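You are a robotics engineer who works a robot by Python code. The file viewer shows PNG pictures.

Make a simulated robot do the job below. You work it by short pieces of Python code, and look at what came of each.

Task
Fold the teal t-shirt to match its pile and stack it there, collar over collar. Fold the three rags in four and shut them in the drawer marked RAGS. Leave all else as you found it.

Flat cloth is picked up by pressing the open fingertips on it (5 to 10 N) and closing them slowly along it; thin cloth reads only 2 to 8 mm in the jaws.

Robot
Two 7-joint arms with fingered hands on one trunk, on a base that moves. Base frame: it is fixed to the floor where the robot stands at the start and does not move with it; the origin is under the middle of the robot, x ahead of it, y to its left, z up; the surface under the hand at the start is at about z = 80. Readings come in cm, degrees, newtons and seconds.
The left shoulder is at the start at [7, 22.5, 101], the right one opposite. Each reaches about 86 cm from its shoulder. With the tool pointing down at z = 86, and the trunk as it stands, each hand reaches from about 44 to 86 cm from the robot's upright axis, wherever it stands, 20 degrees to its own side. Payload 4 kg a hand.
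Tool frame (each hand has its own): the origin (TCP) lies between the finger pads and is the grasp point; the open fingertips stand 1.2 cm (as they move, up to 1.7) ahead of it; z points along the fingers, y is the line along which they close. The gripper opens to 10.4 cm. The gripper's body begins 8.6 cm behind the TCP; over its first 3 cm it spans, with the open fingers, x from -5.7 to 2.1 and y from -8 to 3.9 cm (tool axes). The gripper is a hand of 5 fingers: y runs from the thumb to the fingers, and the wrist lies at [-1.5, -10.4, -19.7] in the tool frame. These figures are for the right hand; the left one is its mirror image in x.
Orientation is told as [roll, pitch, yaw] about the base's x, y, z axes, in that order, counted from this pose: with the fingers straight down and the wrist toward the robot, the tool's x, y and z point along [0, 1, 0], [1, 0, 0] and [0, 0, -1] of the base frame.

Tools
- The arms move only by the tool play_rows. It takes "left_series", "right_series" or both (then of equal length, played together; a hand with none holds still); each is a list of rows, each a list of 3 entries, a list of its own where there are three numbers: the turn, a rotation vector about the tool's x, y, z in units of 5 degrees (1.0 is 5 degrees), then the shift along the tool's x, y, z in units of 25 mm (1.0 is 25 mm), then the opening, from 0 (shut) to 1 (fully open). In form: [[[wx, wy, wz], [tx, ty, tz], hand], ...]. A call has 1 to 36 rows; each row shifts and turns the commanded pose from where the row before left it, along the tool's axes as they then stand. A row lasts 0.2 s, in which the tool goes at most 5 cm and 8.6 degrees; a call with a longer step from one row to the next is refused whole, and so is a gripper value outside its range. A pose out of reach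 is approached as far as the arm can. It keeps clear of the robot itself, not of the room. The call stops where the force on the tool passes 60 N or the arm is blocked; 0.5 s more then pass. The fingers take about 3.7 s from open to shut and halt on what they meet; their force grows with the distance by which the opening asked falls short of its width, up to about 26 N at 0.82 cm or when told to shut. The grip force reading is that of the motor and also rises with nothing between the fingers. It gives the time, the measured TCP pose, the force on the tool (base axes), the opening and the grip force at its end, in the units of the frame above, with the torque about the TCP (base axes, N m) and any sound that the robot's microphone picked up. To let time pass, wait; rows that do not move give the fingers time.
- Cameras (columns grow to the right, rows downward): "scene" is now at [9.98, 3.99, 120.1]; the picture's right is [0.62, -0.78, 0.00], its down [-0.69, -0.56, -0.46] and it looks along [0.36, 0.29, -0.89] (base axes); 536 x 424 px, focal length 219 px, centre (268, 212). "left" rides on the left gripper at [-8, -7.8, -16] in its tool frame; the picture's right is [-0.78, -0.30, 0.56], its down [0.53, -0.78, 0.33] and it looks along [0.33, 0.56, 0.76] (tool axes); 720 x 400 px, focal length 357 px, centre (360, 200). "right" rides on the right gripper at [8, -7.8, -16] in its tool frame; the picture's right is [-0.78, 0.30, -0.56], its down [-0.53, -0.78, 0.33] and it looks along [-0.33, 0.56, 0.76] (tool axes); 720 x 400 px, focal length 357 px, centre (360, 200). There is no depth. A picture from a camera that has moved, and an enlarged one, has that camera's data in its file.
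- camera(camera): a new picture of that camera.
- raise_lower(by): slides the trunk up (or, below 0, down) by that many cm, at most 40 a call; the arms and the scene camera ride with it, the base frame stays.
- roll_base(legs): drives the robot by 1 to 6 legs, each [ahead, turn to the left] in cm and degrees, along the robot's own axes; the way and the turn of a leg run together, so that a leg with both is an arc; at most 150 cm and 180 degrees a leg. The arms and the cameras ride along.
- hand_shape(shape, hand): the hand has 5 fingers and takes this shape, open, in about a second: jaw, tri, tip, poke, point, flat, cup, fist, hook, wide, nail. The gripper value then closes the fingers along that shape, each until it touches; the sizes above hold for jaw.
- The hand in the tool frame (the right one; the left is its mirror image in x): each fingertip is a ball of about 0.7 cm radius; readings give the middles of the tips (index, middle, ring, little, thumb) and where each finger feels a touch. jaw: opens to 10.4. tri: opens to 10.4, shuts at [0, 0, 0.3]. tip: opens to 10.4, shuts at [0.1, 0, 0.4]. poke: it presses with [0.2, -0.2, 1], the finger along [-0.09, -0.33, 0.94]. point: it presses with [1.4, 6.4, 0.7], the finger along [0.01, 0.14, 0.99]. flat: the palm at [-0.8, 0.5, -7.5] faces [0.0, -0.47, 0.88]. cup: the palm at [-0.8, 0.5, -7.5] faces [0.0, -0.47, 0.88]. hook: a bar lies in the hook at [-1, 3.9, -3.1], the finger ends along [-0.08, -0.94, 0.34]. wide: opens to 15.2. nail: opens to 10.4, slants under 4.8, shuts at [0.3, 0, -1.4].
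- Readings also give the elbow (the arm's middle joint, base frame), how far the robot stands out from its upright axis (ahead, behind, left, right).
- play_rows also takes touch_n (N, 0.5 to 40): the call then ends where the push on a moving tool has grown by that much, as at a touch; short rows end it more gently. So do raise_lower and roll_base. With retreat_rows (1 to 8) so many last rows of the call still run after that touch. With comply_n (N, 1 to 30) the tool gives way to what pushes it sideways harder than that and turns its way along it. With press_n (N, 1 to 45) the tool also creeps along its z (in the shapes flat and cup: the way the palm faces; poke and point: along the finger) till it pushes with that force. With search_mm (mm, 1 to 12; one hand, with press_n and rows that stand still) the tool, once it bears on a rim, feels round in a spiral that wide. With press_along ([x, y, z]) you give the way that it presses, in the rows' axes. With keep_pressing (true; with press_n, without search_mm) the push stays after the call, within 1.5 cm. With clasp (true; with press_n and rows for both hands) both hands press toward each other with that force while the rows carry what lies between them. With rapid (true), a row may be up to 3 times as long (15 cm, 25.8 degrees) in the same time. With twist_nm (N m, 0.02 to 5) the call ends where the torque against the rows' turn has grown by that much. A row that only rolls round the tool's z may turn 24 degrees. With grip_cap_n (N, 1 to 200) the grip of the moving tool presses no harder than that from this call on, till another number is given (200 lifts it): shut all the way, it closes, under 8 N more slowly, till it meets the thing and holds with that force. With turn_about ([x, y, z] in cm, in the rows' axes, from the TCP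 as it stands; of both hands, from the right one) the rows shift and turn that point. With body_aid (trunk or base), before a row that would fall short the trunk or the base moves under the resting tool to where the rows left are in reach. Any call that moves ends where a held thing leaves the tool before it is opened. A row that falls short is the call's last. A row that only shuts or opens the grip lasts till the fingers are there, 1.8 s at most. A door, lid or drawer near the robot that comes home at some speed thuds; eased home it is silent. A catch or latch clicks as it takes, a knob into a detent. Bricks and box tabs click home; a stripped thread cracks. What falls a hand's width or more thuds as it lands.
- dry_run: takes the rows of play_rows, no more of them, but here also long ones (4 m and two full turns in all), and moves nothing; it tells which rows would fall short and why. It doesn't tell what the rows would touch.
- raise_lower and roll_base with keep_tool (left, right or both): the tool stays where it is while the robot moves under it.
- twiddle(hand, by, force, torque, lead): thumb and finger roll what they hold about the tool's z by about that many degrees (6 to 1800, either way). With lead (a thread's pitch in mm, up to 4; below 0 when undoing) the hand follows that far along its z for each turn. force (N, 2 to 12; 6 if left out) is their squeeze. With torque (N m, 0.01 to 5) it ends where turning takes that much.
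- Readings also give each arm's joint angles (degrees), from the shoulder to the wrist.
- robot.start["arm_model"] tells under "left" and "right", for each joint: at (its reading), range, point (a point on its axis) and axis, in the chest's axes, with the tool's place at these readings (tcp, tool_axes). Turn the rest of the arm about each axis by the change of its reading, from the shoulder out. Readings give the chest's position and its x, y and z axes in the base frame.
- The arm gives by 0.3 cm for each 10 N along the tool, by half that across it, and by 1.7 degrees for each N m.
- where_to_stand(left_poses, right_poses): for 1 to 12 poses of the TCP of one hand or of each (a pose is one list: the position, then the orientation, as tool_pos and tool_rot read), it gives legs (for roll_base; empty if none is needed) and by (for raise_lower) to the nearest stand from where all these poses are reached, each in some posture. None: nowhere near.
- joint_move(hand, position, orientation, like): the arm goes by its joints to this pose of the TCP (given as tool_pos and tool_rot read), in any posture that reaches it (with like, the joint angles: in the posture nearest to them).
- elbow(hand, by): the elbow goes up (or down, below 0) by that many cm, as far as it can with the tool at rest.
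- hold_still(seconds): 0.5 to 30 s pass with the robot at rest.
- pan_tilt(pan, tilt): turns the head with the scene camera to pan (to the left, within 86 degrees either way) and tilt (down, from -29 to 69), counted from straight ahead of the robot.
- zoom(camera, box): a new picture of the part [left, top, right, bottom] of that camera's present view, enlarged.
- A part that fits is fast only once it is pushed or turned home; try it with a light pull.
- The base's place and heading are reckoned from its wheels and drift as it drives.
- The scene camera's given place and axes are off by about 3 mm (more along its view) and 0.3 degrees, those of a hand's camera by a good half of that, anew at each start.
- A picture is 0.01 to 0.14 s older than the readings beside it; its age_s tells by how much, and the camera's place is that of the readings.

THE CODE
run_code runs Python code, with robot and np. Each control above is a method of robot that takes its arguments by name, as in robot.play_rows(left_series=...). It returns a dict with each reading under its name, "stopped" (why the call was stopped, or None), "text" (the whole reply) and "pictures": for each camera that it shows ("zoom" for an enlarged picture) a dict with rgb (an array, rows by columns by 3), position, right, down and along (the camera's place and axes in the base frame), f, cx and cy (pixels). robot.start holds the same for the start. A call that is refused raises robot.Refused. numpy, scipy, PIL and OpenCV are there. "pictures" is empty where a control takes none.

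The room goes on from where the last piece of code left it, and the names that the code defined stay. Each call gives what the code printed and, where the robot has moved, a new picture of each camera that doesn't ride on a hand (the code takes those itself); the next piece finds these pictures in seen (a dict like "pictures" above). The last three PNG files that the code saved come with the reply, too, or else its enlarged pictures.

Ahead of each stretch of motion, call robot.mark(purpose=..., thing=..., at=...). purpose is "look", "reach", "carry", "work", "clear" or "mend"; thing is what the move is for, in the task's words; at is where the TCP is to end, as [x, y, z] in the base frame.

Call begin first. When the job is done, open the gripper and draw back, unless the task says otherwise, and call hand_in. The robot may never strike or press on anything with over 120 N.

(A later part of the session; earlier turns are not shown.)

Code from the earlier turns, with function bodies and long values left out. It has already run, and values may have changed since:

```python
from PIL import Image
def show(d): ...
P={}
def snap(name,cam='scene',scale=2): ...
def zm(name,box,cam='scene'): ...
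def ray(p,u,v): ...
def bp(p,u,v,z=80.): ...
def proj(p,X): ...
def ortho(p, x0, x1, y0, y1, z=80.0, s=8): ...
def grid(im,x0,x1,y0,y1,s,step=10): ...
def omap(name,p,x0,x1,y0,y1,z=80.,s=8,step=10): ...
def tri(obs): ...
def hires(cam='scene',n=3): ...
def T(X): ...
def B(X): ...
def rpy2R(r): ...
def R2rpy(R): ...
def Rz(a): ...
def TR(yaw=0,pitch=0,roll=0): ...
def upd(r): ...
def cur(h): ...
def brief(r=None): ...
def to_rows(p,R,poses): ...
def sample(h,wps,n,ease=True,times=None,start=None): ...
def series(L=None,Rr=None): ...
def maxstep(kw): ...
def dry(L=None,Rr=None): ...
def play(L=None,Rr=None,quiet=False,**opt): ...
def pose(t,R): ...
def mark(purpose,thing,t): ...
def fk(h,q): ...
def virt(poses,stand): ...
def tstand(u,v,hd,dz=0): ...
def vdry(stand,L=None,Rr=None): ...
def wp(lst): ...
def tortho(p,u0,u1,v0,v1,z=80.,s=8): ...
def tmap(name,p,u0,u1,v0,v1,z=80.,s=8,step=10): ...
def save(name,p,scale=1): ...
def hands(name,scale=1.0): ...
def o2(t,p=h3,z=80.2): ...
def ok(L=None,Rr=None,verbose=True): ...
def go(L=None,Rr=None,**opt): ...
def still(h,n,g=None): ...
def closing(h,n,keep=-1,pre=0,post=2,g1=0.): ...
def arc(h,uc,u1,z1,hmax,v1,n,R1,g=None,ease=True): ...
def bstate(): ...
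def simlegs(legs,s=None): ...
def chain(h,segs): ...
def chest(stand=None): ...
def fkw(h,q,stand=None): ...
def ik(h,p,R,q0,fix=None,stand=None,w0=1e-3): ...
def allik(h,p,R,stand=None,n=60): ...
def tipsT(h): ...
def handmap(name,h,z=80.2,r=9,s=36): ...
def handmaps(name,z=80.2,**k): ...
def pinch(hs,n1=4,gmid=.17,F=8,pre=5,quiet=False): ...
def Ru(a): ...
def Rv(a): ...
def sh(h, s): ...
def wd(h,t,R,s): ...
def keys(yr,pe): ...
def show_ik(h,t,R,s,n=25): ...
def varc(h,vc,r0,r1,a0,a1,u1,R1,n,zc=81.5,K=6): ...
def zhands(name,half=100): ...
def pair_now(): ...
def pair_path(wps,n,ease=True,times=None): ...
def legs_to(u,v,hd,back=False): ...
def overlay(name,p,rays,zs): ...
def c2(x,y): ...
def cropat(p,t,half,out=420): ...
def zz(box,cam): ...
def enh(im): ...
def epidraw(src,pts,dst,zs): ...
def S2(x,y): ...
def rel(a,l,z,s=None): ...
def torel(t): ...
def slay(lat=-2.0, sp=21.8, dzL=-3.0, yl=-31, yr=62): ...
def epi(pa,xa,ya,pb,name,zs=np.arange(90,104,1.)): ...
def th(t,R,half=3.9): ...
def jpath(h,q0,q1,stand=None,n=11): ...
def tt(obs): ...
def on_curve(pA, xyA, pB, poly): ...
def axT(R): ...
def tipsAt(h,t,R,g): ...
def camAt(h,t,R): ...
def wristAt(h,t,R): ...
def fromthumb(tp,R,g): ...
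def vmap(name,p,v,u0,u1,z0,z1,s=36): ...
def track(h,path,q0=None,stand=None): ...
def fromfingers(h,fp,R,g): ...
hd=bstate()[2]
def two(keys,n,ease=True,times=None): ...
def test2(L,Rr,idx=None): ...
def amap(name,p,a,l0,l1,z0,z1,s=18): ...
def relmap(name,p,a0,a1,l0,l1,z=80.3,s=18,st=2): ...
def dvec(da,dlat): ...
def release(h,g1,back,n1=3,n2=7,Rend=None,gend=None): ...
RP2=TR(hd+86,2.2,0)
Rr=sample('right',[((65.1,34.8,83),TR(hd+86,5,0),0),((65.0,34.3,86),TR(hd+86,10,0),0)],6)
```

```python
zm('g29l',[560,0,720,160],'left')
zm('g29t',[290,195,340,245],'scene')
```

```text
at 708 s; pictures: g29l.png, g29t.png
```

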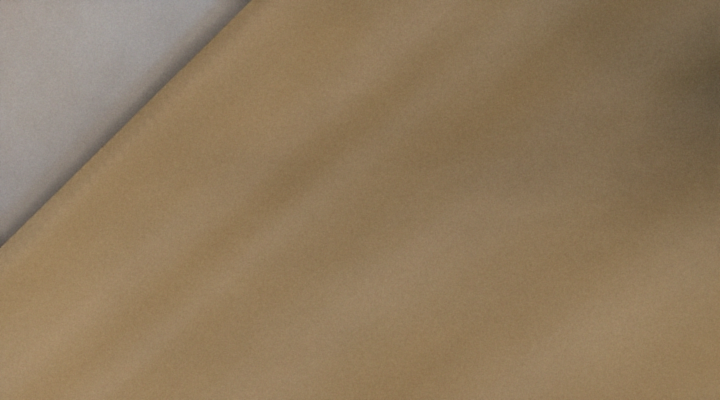

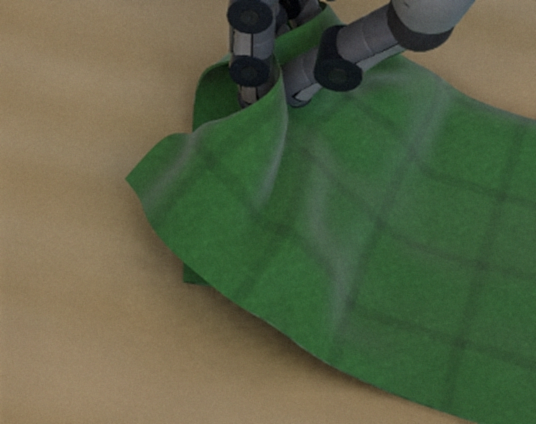

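```python
Rr=sample('right',[((64.8,32,89),TR(hd+86,18,0),0),((64.5,28,91.3),TR(hd+86,28,0),0)],9)
L=sample('left',[((62,54,90),TR(-60,35,5),.3)],9)
print(test2(L,Rr))
r=go(L,Rr)
zm('g30s',[280,170,400,270],'scene')
hands('g30')
```

```text
left [[42, 56, -23, 98, 66, -61, 1], [34, 56, -18, 99, 79, -53, -17], [29, 52, -13, 97, 93, -53, -38], [27, 49, -10, 96, 100, -55, -49]] elb z [95, 93, 91, 89] maxerr 0.01
right [[81, 13, -79, 53, 120, -59, -58], [79, 17, -75, 56, 122, -59, -61], [77, 20, -72, 59, 126, -59, -64], [76, 22, -70, 59, 128, -60, -66]] elb z [103, 102, 101, 101] maxerr 0.0
True
t 710.3 stopped None base [-11.02, 30.9, 16.6] chest z 108.32
  left T [62.01 54.07 90.01] rot [  5.1 -35.  -60. ] F [1.6, 1.8, 0.6] w 2.89 ff 0.0 elb [23. 79. 90.] q [27, 51, -13, 96, 102, -53, -50]
  right T [64.44 27.97 91.31] rot [  0.  -28.   81.3] F [2.9, 1.7, -0.2] w 0.09 ff 25.8 elb [ 35.  -4. 101.] q [76, 23, -70, 60, 128, -59, -66]
  > left joints allow a turn about the tool's z of: [140.0, -130.0]
  > right joints allow a turn about the tool's z of: [40.0, -40.0]
at 710 s; pictures: scene, g30s.png, g30.png
```

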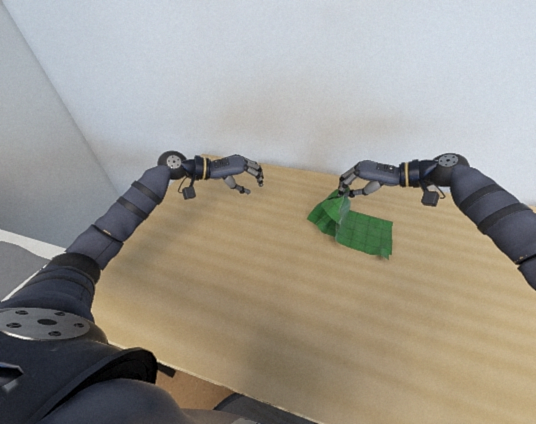

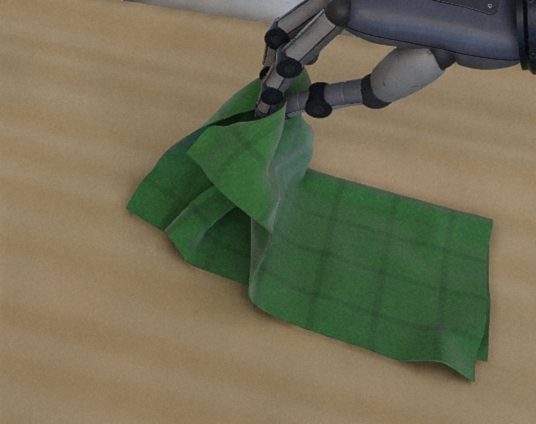

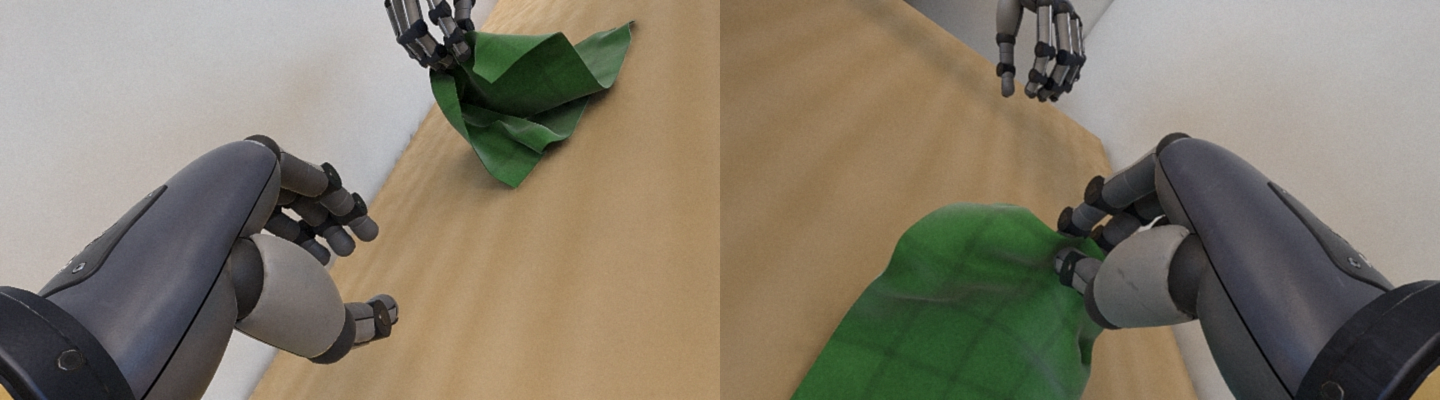

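```python
zm('g30a',[410,15,650,200],'left')
zm('g30t',[298,185,368,245],'scene')
```

```text
at 711 s; pictures: g30a.png, g30t.png
```

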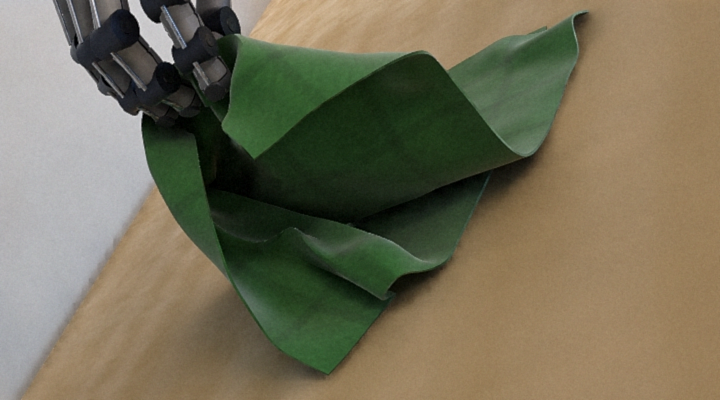

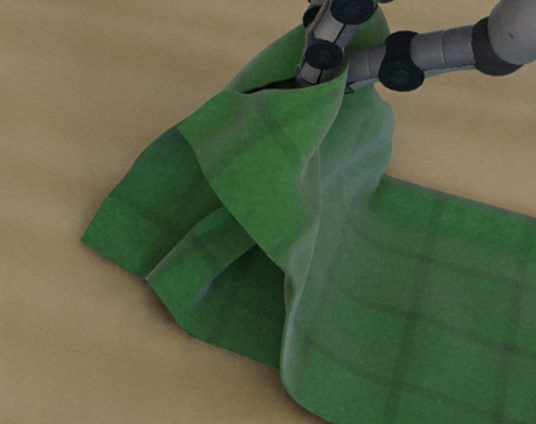

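```python
print('K',tt([(P['g30a'],328,376),(P['g30t'],80,239)]))
print('top corner',tt([(P['g30a'],254,159),(P['g30t'],177,127)]))
print('ridge end',tt([(P['g30a'],385,299),(P['g30t'],146,279)]))
hem=[(80,239),(108,193),(150,145),(177,125),(226,88),(262,52),(300,25)]
for xy in [(305,363),(280,348),(252,315),(226,275),(190,235),(150,170)]: print('hem',xy,on_curve(P['g30a'],xy,P['g30t'],hem))
print('near hem at fold',tt([(P['g30a'],525,157),(P['g30t'],281,375)]))
print(tipsT('right'))
```

```text
K (array([63.45, 37.3 , 80.19]), [array([-1.2, -0.4]), array([-0.3,  1.1])])
top corner (array([61.94, 34.23, 89.02]), [array([-0.4, -0.1]), array([-0.1,  0.4])])
ridge end (array([61.2 , 34.14, 80.87]), [array([-1.6, -0.5]), array([-0.4,  1.4])])
hem (305, 363) (np.float64(0.4), array([64.1 , 36.98, 80.92]), array([ 91., 220.]))
hem (280, 348) (np.float64(0.4), array([64.87, 36.58, 81.79]), array([106., 197.]))
hem (252, 315) (np.float64(0.4), array([65.49, 35.74, 83.35]), array([132., 166.]))
hem (226, 275) (np.float64(0.1), array([66.03, 34.59, 85.12]), array([166., 133.]))
hem (190, 235) (np.float64(0.5), array([67.6 , 32.56, 86.85]), array([225.,  89.]))
hem (150, 170) (np.float64(0.0), array([68.61, 30.3 , 89.95]), array([296.,  28.]))
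near hem at fold (array([56.36, 28.32, 81.63]), [array([-11.1,  -2.2]), array([-3.4,  9.6])])
[[63.74 29.37 91.32]
 [65.62 28.48 91.35]
 [67.29 27.79 91.26]
 [68.66 27.11 92.53]
 [64.24 28.13 91.56]]
at 711 s; pictures: none, as the robot has not moved
```

```python
RK=TR(-5,3,-20); A=axT(RK); gk=np.array([64.0,35.8,81.95]); pre=gk-A[:,2]*4+[0,0.8,0]
mark('mend','green rag',gk)
L=sample('left',[((63,46,89),TR(-28,15,-10),.36),(pre,RK,.38)],13)
print(test2(L,None),tipsAt('left',gk,RK,.38).round(1))
r=go(L,None)
zm('g31a',[260,110,560,400],'left')
zm('g31t',[280,175,370,250],'scene')
```

```text
left [[34, 50, -21, 102, 80, -52, -17], [42, 43, -29, 104, 59, -64, 13], [45, 33, -33, 102, 44, -74, 35], [46, 26, -35, 99, 37, -78, 46]] elb z [91, 91, 89, 88] maxerr 0.01
True [[66.6 34.9 82. ]
 [66.8 36.5 81.3]
 [67.1 38.1 81.2]
 [67.1 40.1 82. ]
 [61.2 36.  81.6]]
t 713.8 stopped None base [-11.02, 30.9, 16.6] chest z 108.32
  left T [63.92 37.97 85.63] rot [-19.7  -2.8  -5. ] F [-0.8, -0.2, -0.9] w 3.77 ff 0.0 elb [34. 67. 89.] q [48, 28, -38, 99, 38, -77, 48]
  right T [64.46 27.95 91.3 ] rot [  0.  -28.   81.3] F [2.4, 0.6, 0.5] w 0.09 ff 26.5 elb [ 35.  -4. 101.] q [76, 22, -70, 60, 128, -59, -66]
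  > left joints allow a turn about the tool's z of: [140.0, -150.0]
at 714 s; pictures: scene, g31a.png, g31t.png
```

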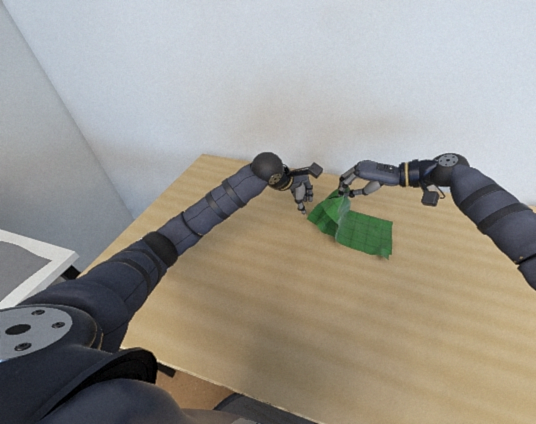

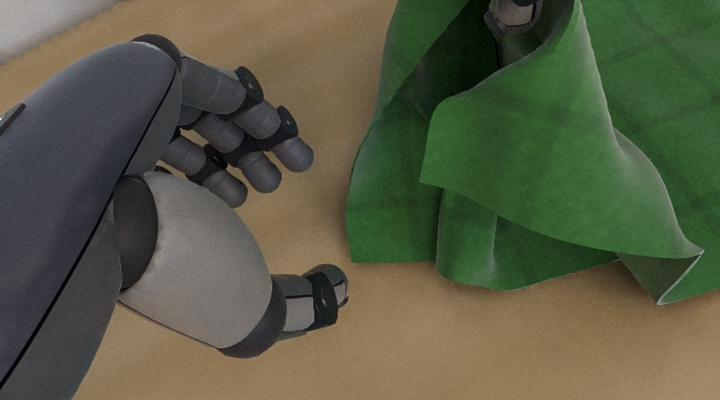

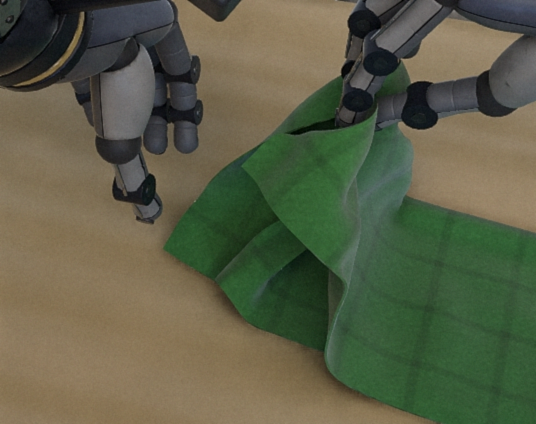

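```python
print('K',tt([(P['g30a'],328,376),(P['g31a'],352,262)]))
r=robot.elbow(hand='left',by=12); brief(r)
L=sample('left',[(gk+[0,0.7,0.9],RK,.38),(gk,RK,.38)],6)
print(test2(L,None))
r=go(L,None)
zm('g32a',[260,110,560,400],'left')
zm('g32t',[280,175,370,250],'scene')
print(tipsT('left'))
```

```text
K (array([63.46, 37.19, 80.07]), [array([ 0.7, -0.2]), array([-0.4, -0.4])])
t 715.3 stopped None base [-11.02, 30.9, 16.6] chest z 108.35
  left T [63.93 38.   85.54] rot [-19.6  -3.   -5. ] F [0.5, -0.7, -0.3] w 3.77 ff 0.0 elb [ 36.  73. 101.] q [73, 42, -76, 99, 52, -58, 68]
  right T [64.46 27.95 91.31] rot [  0.  -28.   81.3] F [0.5, 1.6, -0.7] w 0.09 ff 26.1 elb [ 35.  -4. 101.] q [76, 22, -70, 60, 128, -59, -66]
left [[72, 41, -77, 99, 50, -57, 69], [70, 40, -77, 97, 48, -56, 70], [70, 39, -77, 97, 47, -56, 71], [70, 38, -78, 97, 47, -55, 71]] elb z [100, 99, 99, 99] maxerr 0.0
True
t 716.7 stopped None base [-11.02, 30.9, 16.6] chest z 108.34
  left T [63.95 35.77 81.97] rot [-20.1  -3.1  -5.1] F [0.0, 0.7, -0.1] w 3.77 ff 0.1 elb [37. 71. 99.] q [69, 38, -77, 97, 46, -56, 71]
  right T [64.47 27.94 91.29] rot [  0.  -28.   81.3] F [0.7, 1.6, -0.7] w 0.09 ff 26.4 elb [ 35.  -4. 101.] q [76, 22, -70, 60, 128, -59, -66]
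  > left joints allow a turn about the tool's z of: [30.0, -140.0]
[[66.57 34.82 81.93]
 [66.75 36.44 81.33]
 [66.94 38.11 81.03]
 [67.27 39.81 81.81]
 [61.26 35.86 81.55]]
at 717 s; pictures: scene, g32a.png, g32t.png
```

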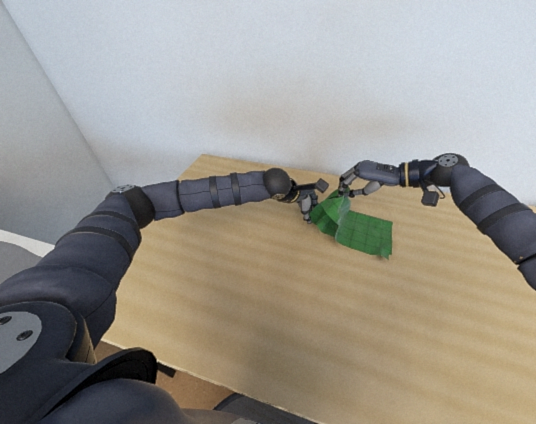

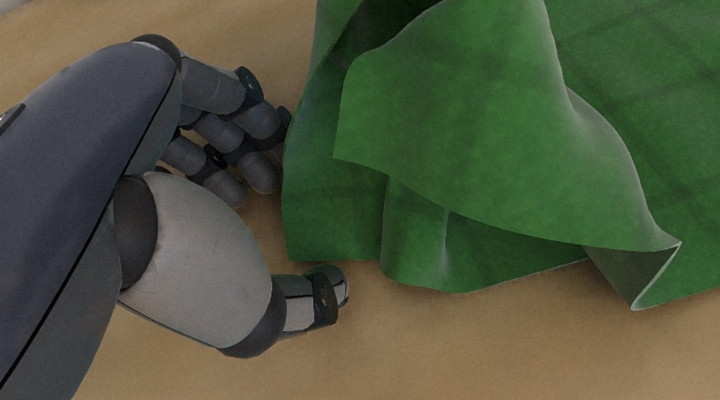

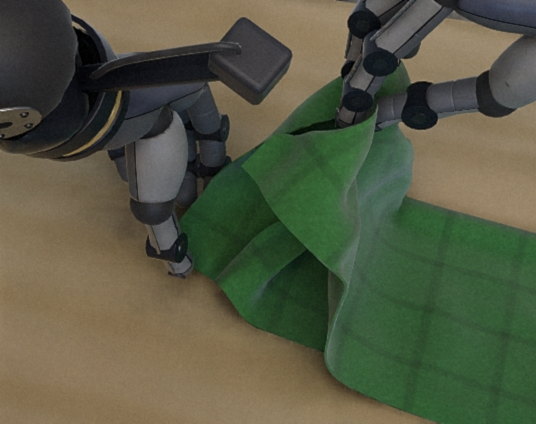

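```python
L=chain('left',[([((63.8,35.4,81.85),RK,.1)],7)]); L+=[(L[-1][0],L[-1][1],0.)]*2
r=go(L,None)
zm('g33a',[260,110,560,400],'left')
zm('g33t',[280,175,370,250],'scene')
print(tipsT('left'))
```

```text
t 720.8 stopped None base [-11.02, 30.9, 16.6] chest z 108.34
  left T [63.8  35.34 81.95] rot [-20.3  -2.7  -5.1] F [0.3, -0.9, 1.7] w 0.0 ff 25.5 elb [37. 71. 99.] q [69, 38, -77, 97, 46, -56, 71]
  right T [64.46 27.94 91.29] rot [  0.  -28.   81.3] F [0.5, 1.6, -0.9] w 0.09 ff 26.4 elb [ 35.  -4. 101.] q [76, 22, -70, 60, 128, -59, -66]
  > left_mean force: [1.51, -0.73, 1.39]
  > right_mean force: [0.5, 1.64, -0.79]
  > left joints allow a turn about the tool's z of: [30.0, -140.0]
[[63.99 34.65 81.76]
 [63.95 36.35 81.06]
 [64.02 37.97 80.99]
 [64.36 39.76 81.62]
 [63.5  35.41 81.48]]
at 721 s; pictures: scene, g33a.png, g33t.png
```

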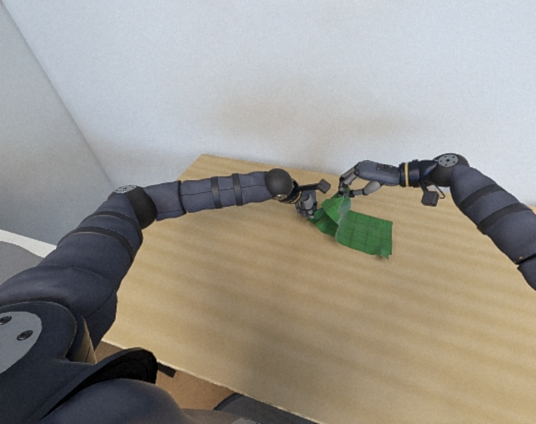

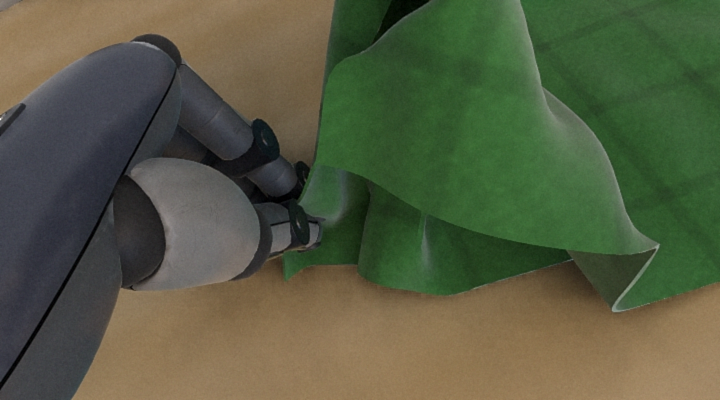

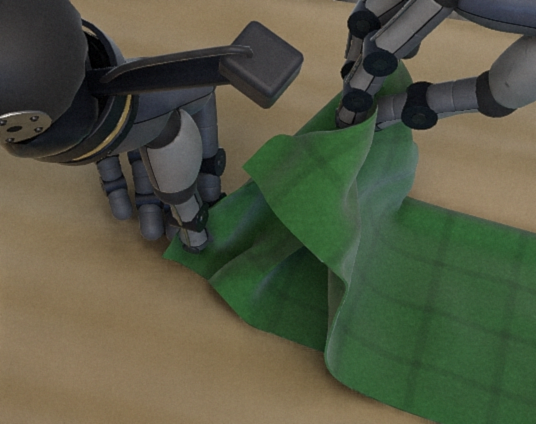

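```python
mark('work','green rag',(57,31,92.5))
L=sample('left',[((61,36.5,85.5),TR(-5,10,-22),0),((58.5,34.5,89.5),TR(-5,20,-25),0),((57.2,31.3,92.3),TR(-5,28,-25),0)],13)
Rr=sample('right',[((64.6,27.5,91.8),TR(hd+86,40,0),0)],13)
print(test2(L,Rr))
r=go(L,Rr)
hands('g34')
zm('g34t',[290,170,400,270],'scene')
```

```text
left [[68, 44, -75, 108, 39, -56, 77], [66, 46, -73, 116, 30, -57, 83], [64, 44, -72, 122, 20, -61, 88], [64, 41, -72, 124, 13, -64, 89]] elb z [99, 98, 98, 97] maxerr 0.0
right [[74, 23, -68, 60, 130, -59, -69], [72, 23, -66, 59, 132, -59, -71], [70, 23, -63, 59, 134, -60, -74], [69, 23, -62, 58, 135, -60, -76]] elb z [100, 99, 98, 98] maxerr 0.0
True
t 723.7 stopped None base [-11.02, 30.9, 16.6] chest z 108.33
  left T [57.31 31.37 92.21] rot [-24.7 -27.9  -4.8] F [6.3, 1.9, -2.9] w 0.0 ff 26.1 elb [35. 73. 98.] q [65, 41, -73, 123, 13, -64, 90]
  right T [64.48 27.54 91.89] rot [ -0.  -40.2  81.7] F [-3.1, -0.5, 1.6] w 0.09 ff 26.1 elb [34. -4. 98.] q [69, 23, -61, 58, 135, -60, -76]
  > left joints allow a turn about the tool's z of: [340.0, -100.0]
  > right joints allow a turn about the tool's z of: [50.0, -40.0]
at 724 s; pictures: scene, g34.png, g34t.png
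```

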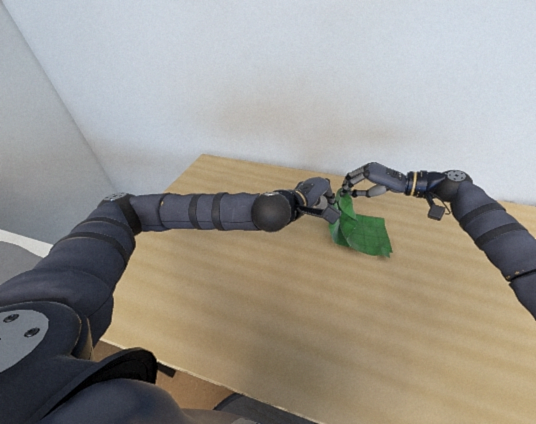

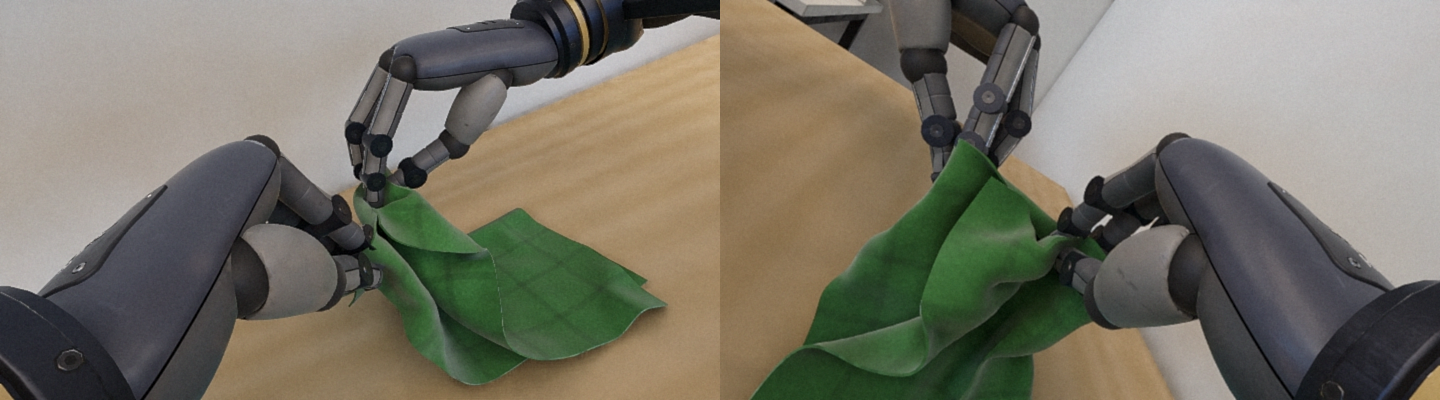

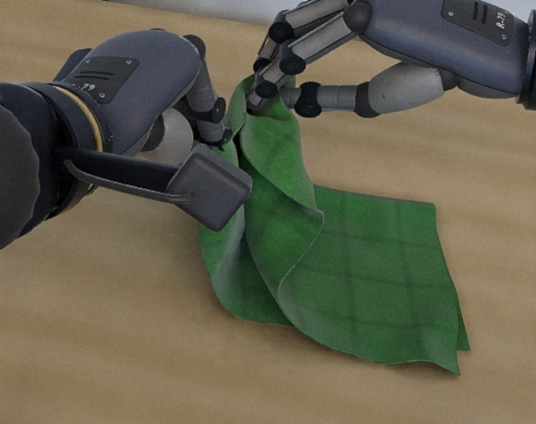

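```python
a=tmap('tmp',P['g34t'],48,78,4,40,80.4,20,2); b=tmap('tmp',P['g34L'],48,78,4,40,80.4,20,2)
Image.fromarray(np.hstack([a,b])).save('g34m.png')
zm('g34a',[320,150,680,400],'left')
zm('g34b',[100,110,420,400],'right')
```

```text
at 724 s; pictures: g34m.png, g34a.png, g34b.png
```

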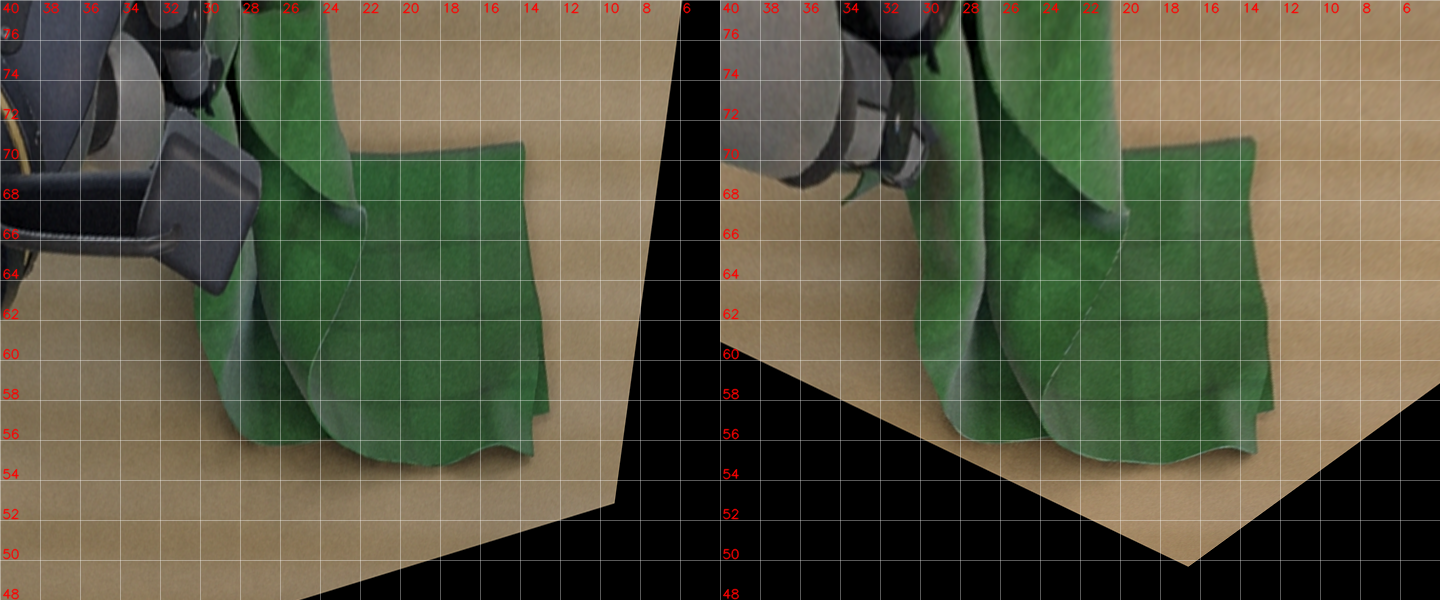

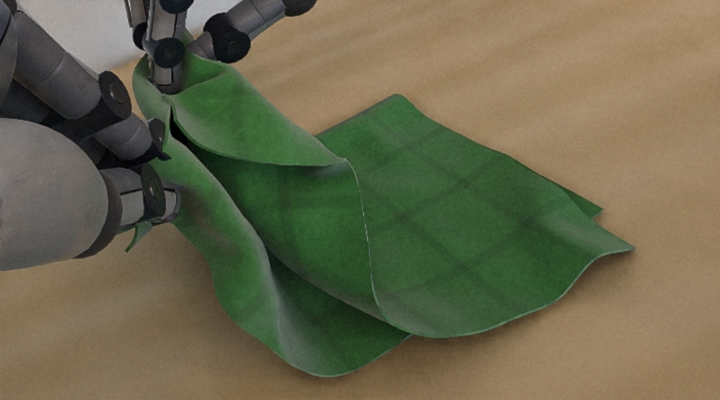

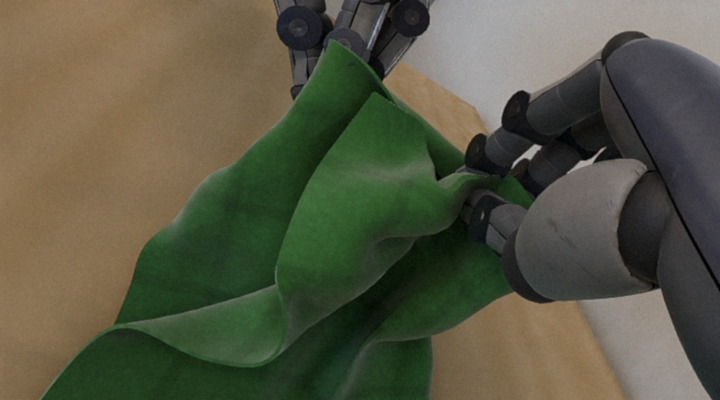

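```python
RR5=TR(hd+88,42,0)
L=sample('left',[((58.5,23,90.5),TR(-5,36,-22),0),((58.3,17.3,87),TR(-5,42,-18),0),((58.2,15.2,84.4),TR(-5,45,-15),0)],14,times=[1,1.9,2.4])
Rr=sample('right',[((64.6,23,90),RR5,0),((64.5,17.8,86.6),RR5,0),((64.4,14.4,84),RR5,0)],14,times=[1,1.9,2.4])
print(test2(L,Rr))
r=robot.dry_run(**series(L,Rr)); print(r['text'])
```

```text
left [[64, 31, -76, 118, 4, -68, 92], [62, 19, -81, 109, -11, -72, 94], [59, 11, -85, 101, -20, -74, 96], [58, 8, -88, 96, -25, -75, 98]] elb z [95, 93, 91, 90] maxerr 0.0
right [[68, 24, -60, 55, 136, -65, -79], [66, 25, -58, 49, 138, -71, -85], [65, 26, -57, 42, 139, -77, -91], [65, 25, -57, 35, 140, -82, -95]] elb z [97, 96, 96, 96] maxerr 0.0
True
every row is in reach
left fingertips at the last pose, as now bent (base frame): [[49.3, 34.4, 84.5], [49.0, 36.3, 84.1], [48.4, 37.8, 84.0], [47.4, 39.4, 84.6], [48.7, 35.2, 84.1]]
right fingertips at the last pose, as now bent (base frame): [[53.6, 37.5, 84.2], [55.8, 37.6, 84.1], [57.5, 37.8, 84.1], [59.2, 37.3, 85.1], [54.7, 36.7, 84.1]]
at 724 s; pictures: scene
```

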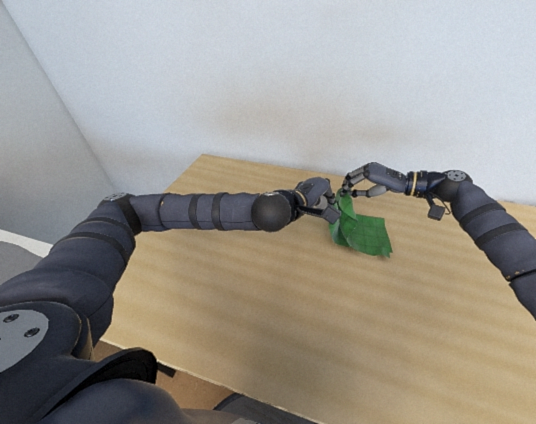

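```python
mark('work','green rag',(64.4,14.4,84))
r=go(L,Rr)
hands('g35')
zm('g35t',[310,170,430,280],'scene')
zm('g35a',[260,150,620,400],'left')
```

```text
t 727.1 stopped None base [-11.02, 30.9, 16.6] chest z 108.33
  left T [58.11 15.15 84.49] rot [-15.1 -44.9  -4.8] F [2.1, 0.8, 0.8] w 0.0 ff 26.6 elb [38. 55. 90.] q [57, 8, -87, 96, -25, -75, 97]
  right T [64.41 14.24 83.93] rot [ -0. -42.  83.] F [0.4, -0.9, -0.2] w 0.08 ff 26.3 elb [33. -5. 96.] q [64, 25, -57, 36, 139, -81, -95]
  > left joints allow a turn about the tool's z of: [180.0, -60.0]
  > right joints allow a turn about the tool's z of: [70.0, -10.0]
at 727 s; pictures: scene, g35.png, g35t.png, g35a.png
```

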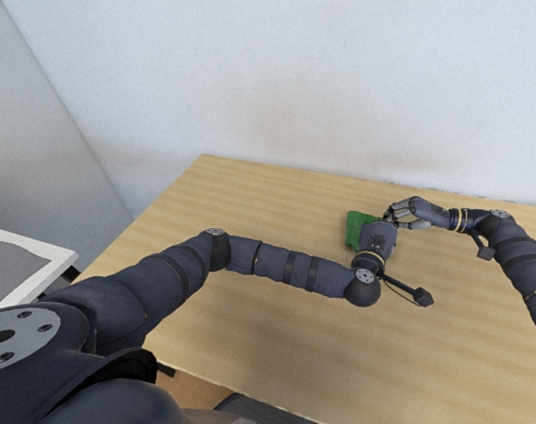

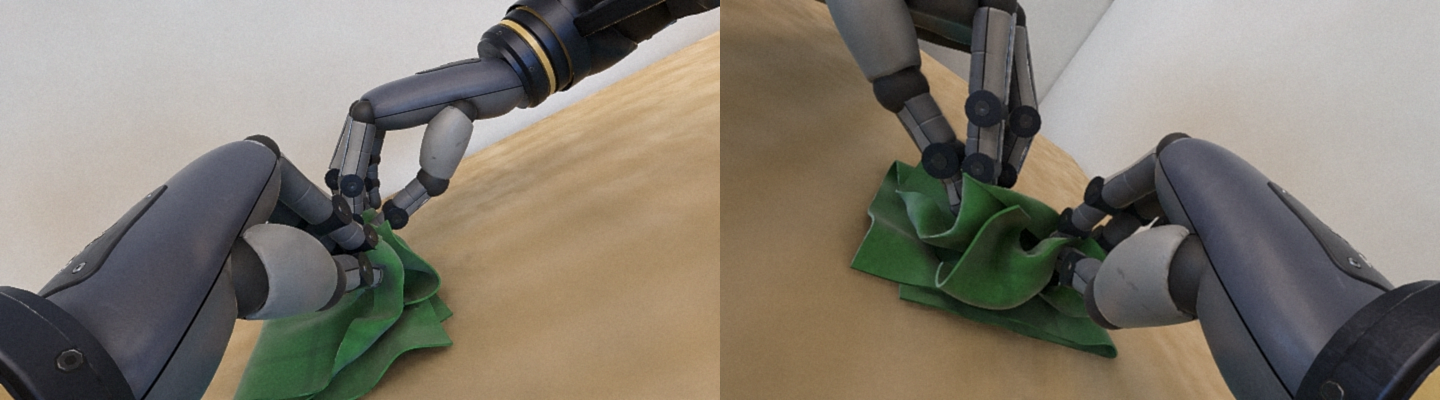

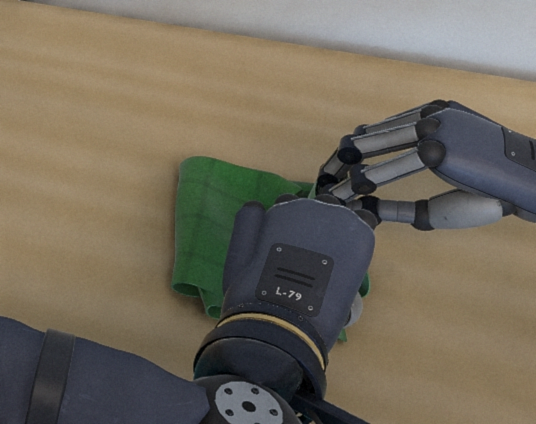

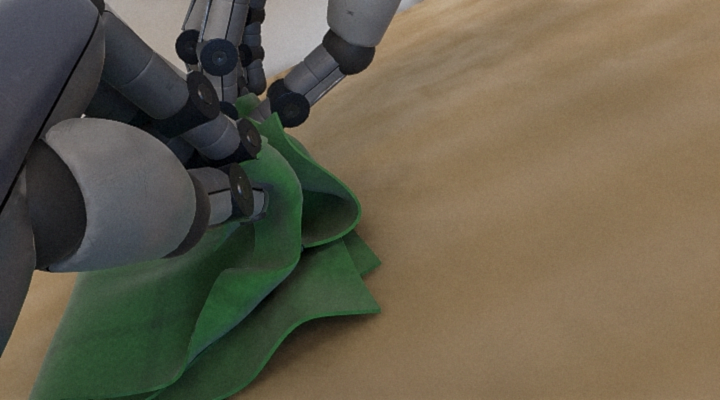

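```python
L=sample('left',[((59,20.5,88.5),TR(-20,40,-20),0)],6)
Rr=sample('right',[((64.4,14.0,83.2),RR5,0)],6)
print(test2(L,Rr))
r=go(L,Rr)
zm('g36a',[300,100,660,400],'left')
zm('g36b',[100,110,420,400],'right')
zm('g36t',[330,190,430,280],'scene')
```

```text
left [[59, 14, -86, 101, -20, -69, 96], [62, 22, -84, 106, -13, -58, 95], [64, 26, -84, 107, -9, -52, 95], [65, 27, -84, 108, -7, -49, 94]] elb z [91, 93, 95, 95] maxerr 0.0
right [[65, 25, -57, 35, 139, -82, -96], [65, 25, -57, 34, 139, -82, -96], [65, 24, -57, 33, 139, -83, -97], [65, 24, -57, 33, 139, -83, -97]] elb z [96, 96, 96, 96] maxerr 0.0
True
t 728.8 stopped None base [-11.02, 30.9, 16.6] chest z 108.27
  left T [59.05 20.39 88.31] rot [-20.  -40.1 -20. ] F [7.1, 0.2, -5.6] w 0.0 ff 25.8 elb [38. 65. 96.] q [65, 27, -84, 107, -8, -49, 94]
  right T [64.3  14.26 83.38] rot [ -0.2 -42.3  84.1] F [-5.2, 1.3, 3.5] w 0.08 ff 25.8 elb [33. -5. 96.] q [65, 24, -57, 33, 139, -83, -97]
  > left joints allow a turn about the tool's z of: [330.0, -110.0]
  > right joints allow a turn about the tool's z of: [70.0, -10.0]
at 729 s; pictures: scene, g36a.png, g36b.png, g36t.png
```

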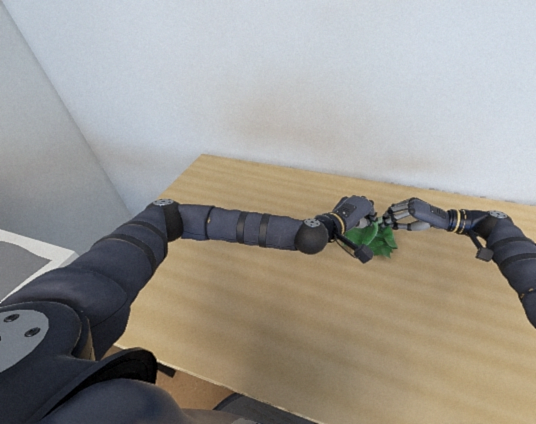

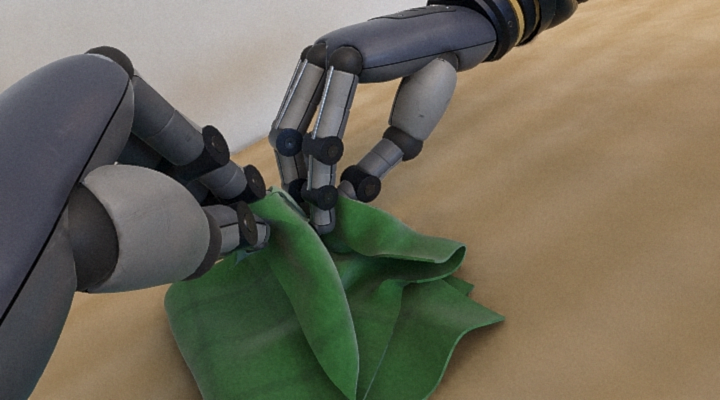

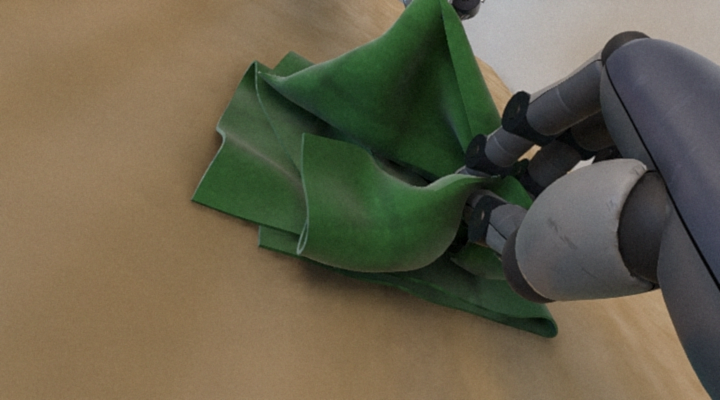

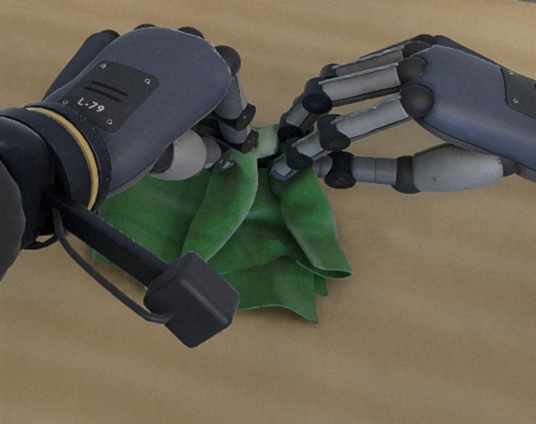

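```python
mark('clear','green rag',(61,3,90))
p,R=cur('right'); t=T(p)
Rr=chain('right',[([(t+[0,0.2,0.6],R,.2)],4),([(t+[-.3,-3.5,1.2],R,.22),(t+[-3,-9,6],TR(hd+70,35,0),.3)],9)])
print(test2(None,Rr))
r=go(None,Rr)
zm('g37a',[300,100,660,400],'left')
zm('g37b',[160,90,420,350],'right')
zm('g37t',[330,190,430,280],'scene')
```

```text
right [[65, 25, -57, 35, 139, -83, -96], [65, 29, -56, 36, 140, -84, -95], [62, 41, -55, 54, 139, -72, -85], [61, 51, -56, 71, 136, -60, -75]] elb z [96, 96, 96, 98] maxerr 0.01
True
t 732.0 stopped None base [-11.02, 30.9, 16.6] chest z 108.28
  left T [58.92 20.44 88.51] rot [-20.1 -40.3 -20. ] F [0.1, 0.1, 0.3] w 0.0 ff 25.5 elb [38. 66. 96.] q [65, 27, -84, 108, -8, -49, 94]
  right T [61.39  5.12 89.31] rot [ -0.2 -34.5  64.9] F [3.1, 0.1, 0.0] w 2.98 ff 0.0 elb [ 23. -17.  99.] q [61, 51, -57, 71, 136, -58, -74]
  > right joints allow a turn about the tool's z of: [40.0, -100.0]
at 732 s; pictures: scene, g37a.png, g37b.png, g37t.png
```

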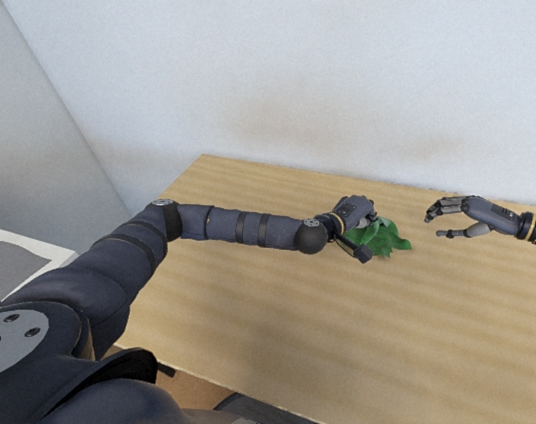

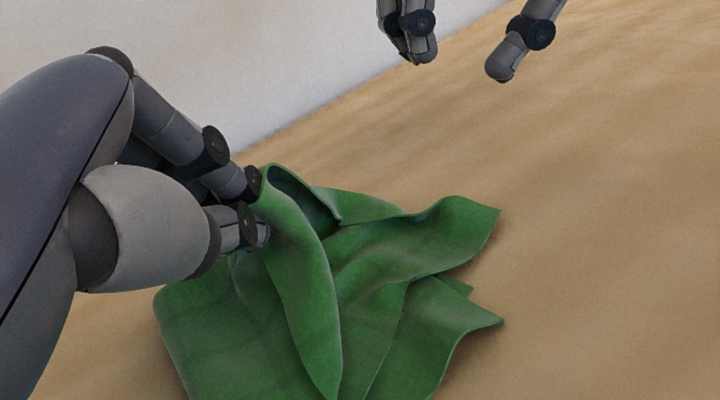

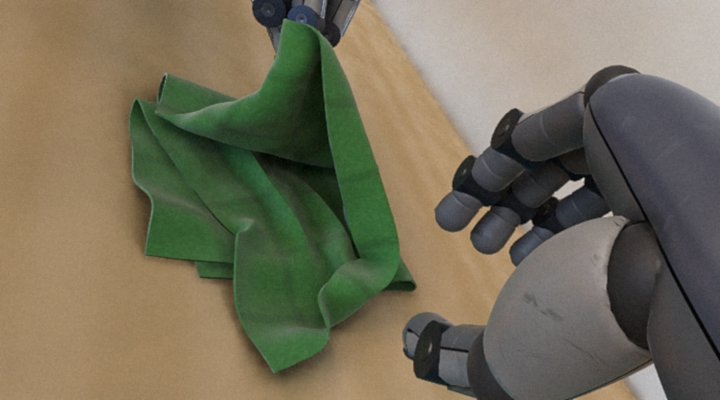

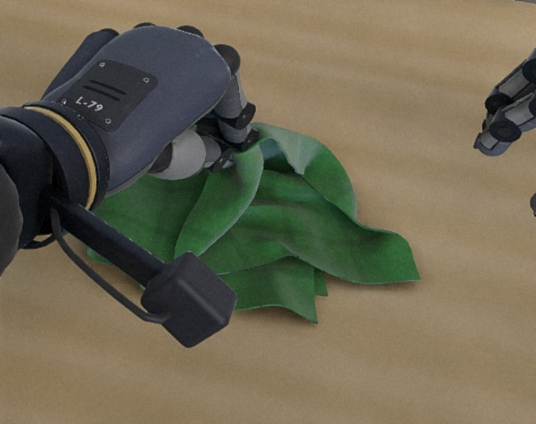

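```python
print('J',tt([(P['g37a'],501,209),(P['g37b'],274,373),(P['g37t'],420,280)]))
hemB=[(274,373),(310,357),(329,338),(318,297),(340,268),(360,257)]
for xy in [(480,202),(455,195),(440,200),(415,214)]: print('side',xy,on_curve(P['g37a'],xy,P['g37b'],hemB))
hemN=[(274,373),(245,335),(235,300),(235,240),(200,200),(165,145)]
for xy in [(490,232),(472,258),(440,274),(405,285)]: print('near',xy,on_curve(P['g37a'],xy,P['g37b'],hemN))
print('F',tt([(P['g37a'],504,321),(P['g37b'],146,255),(P['g37t'],316,322)]))
print('M',tt([(P['g37a'],473,291),(P['g37b'],199,277),(P['g37t'],328,295)]))
```

```text
J (array([60.02,  7.08, 80.46]), [array([2. , 5.2]), array([ 7.2, -5.1]), array([4. , 1.7])])
side (480, 202) (np.float64(0.30000000000000004), array([61.14,  7.33, 81.05]), array([311., 356.]))
side (455, 195) (np.float64(0.0), array([61.05,  8.89, 82.46]), array([320., 304.]))
side (440, 200) (np.float64(0.5), array([61.37,  9.67, 82.51]), array([323., 290.]))
side (415, 214) (np.float64(0.1), array([62.36, 10.79, 81.92]), array([329., 283.]))
near (490, 232) (np.float64(0.30000000000000004), array([57.47, 10.56, 82.4 ]), array([235., 262.]))
near (472, 258) (np.float64(0.1), array([58.26, 11.32, 81.05]), array([235., 272.]))
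near (440, 274) (np.float64(2.4), array([58.44, 13.17, 81.21]), array([235., 240.]))
near (405, 285) (np.float64(27.5), array([59.38, 14.36, 80.49]), array([235., 240.]))
F (array([55.51, 12.95, 79.79]), [array([1. , 4.1]), array([ 8. , -3.2]), array([2.9, 3.7])])
M (array([57.71, 12.2 , 79.77]), [array([2. , 2.7]), array([ 7.7, -3.2]), array([1. , 3.4])])
at 732 s; pictures: none, as the robot has not moved
```

```python
RJ=TR(10,45,0)
mark('mend','green rag',(59,9.2,82.3))
Rr=sample('right',[((56,5,89),TR(35,42,0),.27),((54.5,8,85.5),RJ,.25)],11)
print(test2(None,Rr))
r=go(None,Rr)
zm('g38b',[220,130,440,350],'right')
zm('g38t',[365,205,425,275],'scene')
```

```text
right [[53, 62, -56, 90, 137, -38, -69], [51, 73, -65, 110, 135, -4, -60], [59, 71, -85, 123, 152, 34, -77], [57, 67, -86, 125, 151, 45, -78]] elb z [98, 101, 101, 100] maxerr 0.05
True
t 734.9 stopped None base [-11.02, 30.9, 16.6] chest z 108.22
  left T [58.93 20.42 88.51] rot [-20.1 -40.3 -20. ] F [0.7, -0.6, -0.2] w 0.0 ff 25.9 elb [38. 66. 96.] q [65, 27, -84, 108, -8, -49, 94]
  right T [54.48  8.   85.54] rot [  0.3 -45.1   9.8] F [1.5, -0.1, 0.2] w 2.63 ff 0.0 elb [ 17. -21. 102.] q [68, 67, -99, 125, 150, 48, -72]
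  > right joints allow a turn about the tool's z of: [40.0, -290.0]
at 735 s; pictures: scene, g38b.png, g38t.png
```

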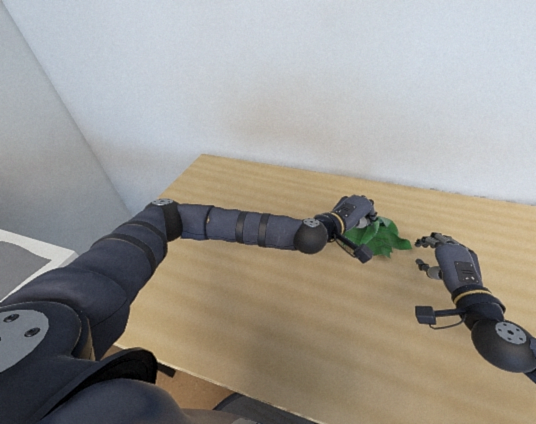

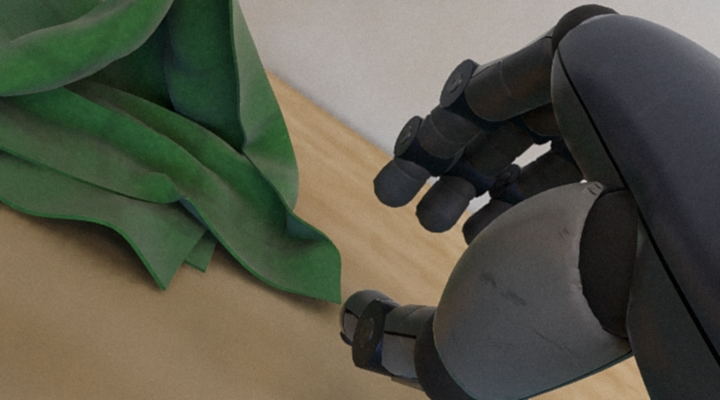

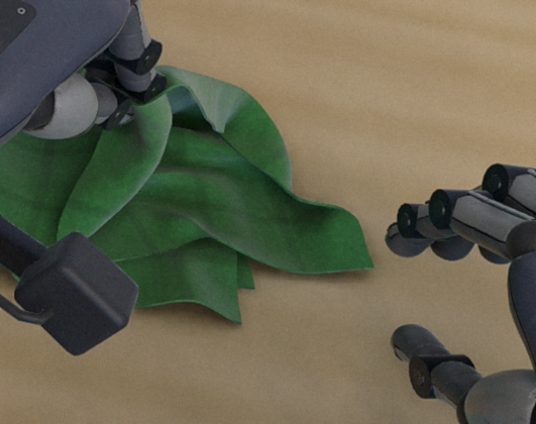

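```python
print('J',tt([(P['g37b'],274,373),(P['g38b'],340,303)]),tt([(P['g38t'],374,266),(P['g38b'],340,303)]))
hemB=[(274,373),(310,357),(329,338),(318,297),(340,268),(360,257),(395,275)]
for xy in [(341,275),(338,250),(320,232),(292,212),(270,185)]: print('side',xy,on_curve(P['g38b'],xy,P['g37b'],hemB))
hemN=[(274,373),(245,335),(235,300),(235,240),(200,200),(165,145)]
for xy in [(310,297),(280,290),(245,268),(210,232),(180,200)]: print('near',xy,on_curve(P['g38b'],xy,P['g37b'],hemN))
print('F',tt([(P['g38b'],164,291),(P['g37b'],146,255)]))
tmap('g38m',P['g38t'],52,72,2,22,80.6,32,2)
```

```text
J (array([59.73,  6.93, 80.42]), [array([ 1.1, -1.4]), array([-0. ,  1.8])]) (array([60.77,  6.81, 79.94]), [array([ 3. , -0.4]), array([-2.9, -0.3])])
side (341, 275) (np.float64(0.1), array([61.06,  7.32, 80.9 ]), array([308., 358.]))
side (338, 250) (np.float64(0.0), array([61.82,  7.9 , 81.42]), array([327., 340.]))
side (320, 232) (np.float64(0.1), array([61.74,  8.98, 81.67]), array([323., 316.]))
side (292, 212) (np.float64(0.1), array([62.02, 10.37, 81.6 ]), array([321., 293.]))
side (270, 185) (np.float64(0.30000000000000004), array([63.16, 11.7 , 81.63]), array([335., 275.]))
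near (310, 297) (np.float64(0.0), array([58.84,  8.24, 80.45]), array([250., 342.]))
near (280, 290) (np.float64(0.2), array([58.88,  9.3 , 80.02]), array([243., 327.]))
near (245, 268) (np.float64(0.7000000000000001), array([58.71, 10.84, 80.08]), array([235., 297.]))
near (210, 232) (np.float64(0.9), array([58.7 , 12.62, 80.51]), array([235., 260.]))
near (180, 200) (np.float64(0.0), array([57.25, 14.05, 81.6 ]), array([213., 214.]))
F (array([55.21, 12.73, 79.76]), [array([-0.1,  0.5]), array([ 0.3, -0.2])])
at 735 s; pictures: g38m.png
```

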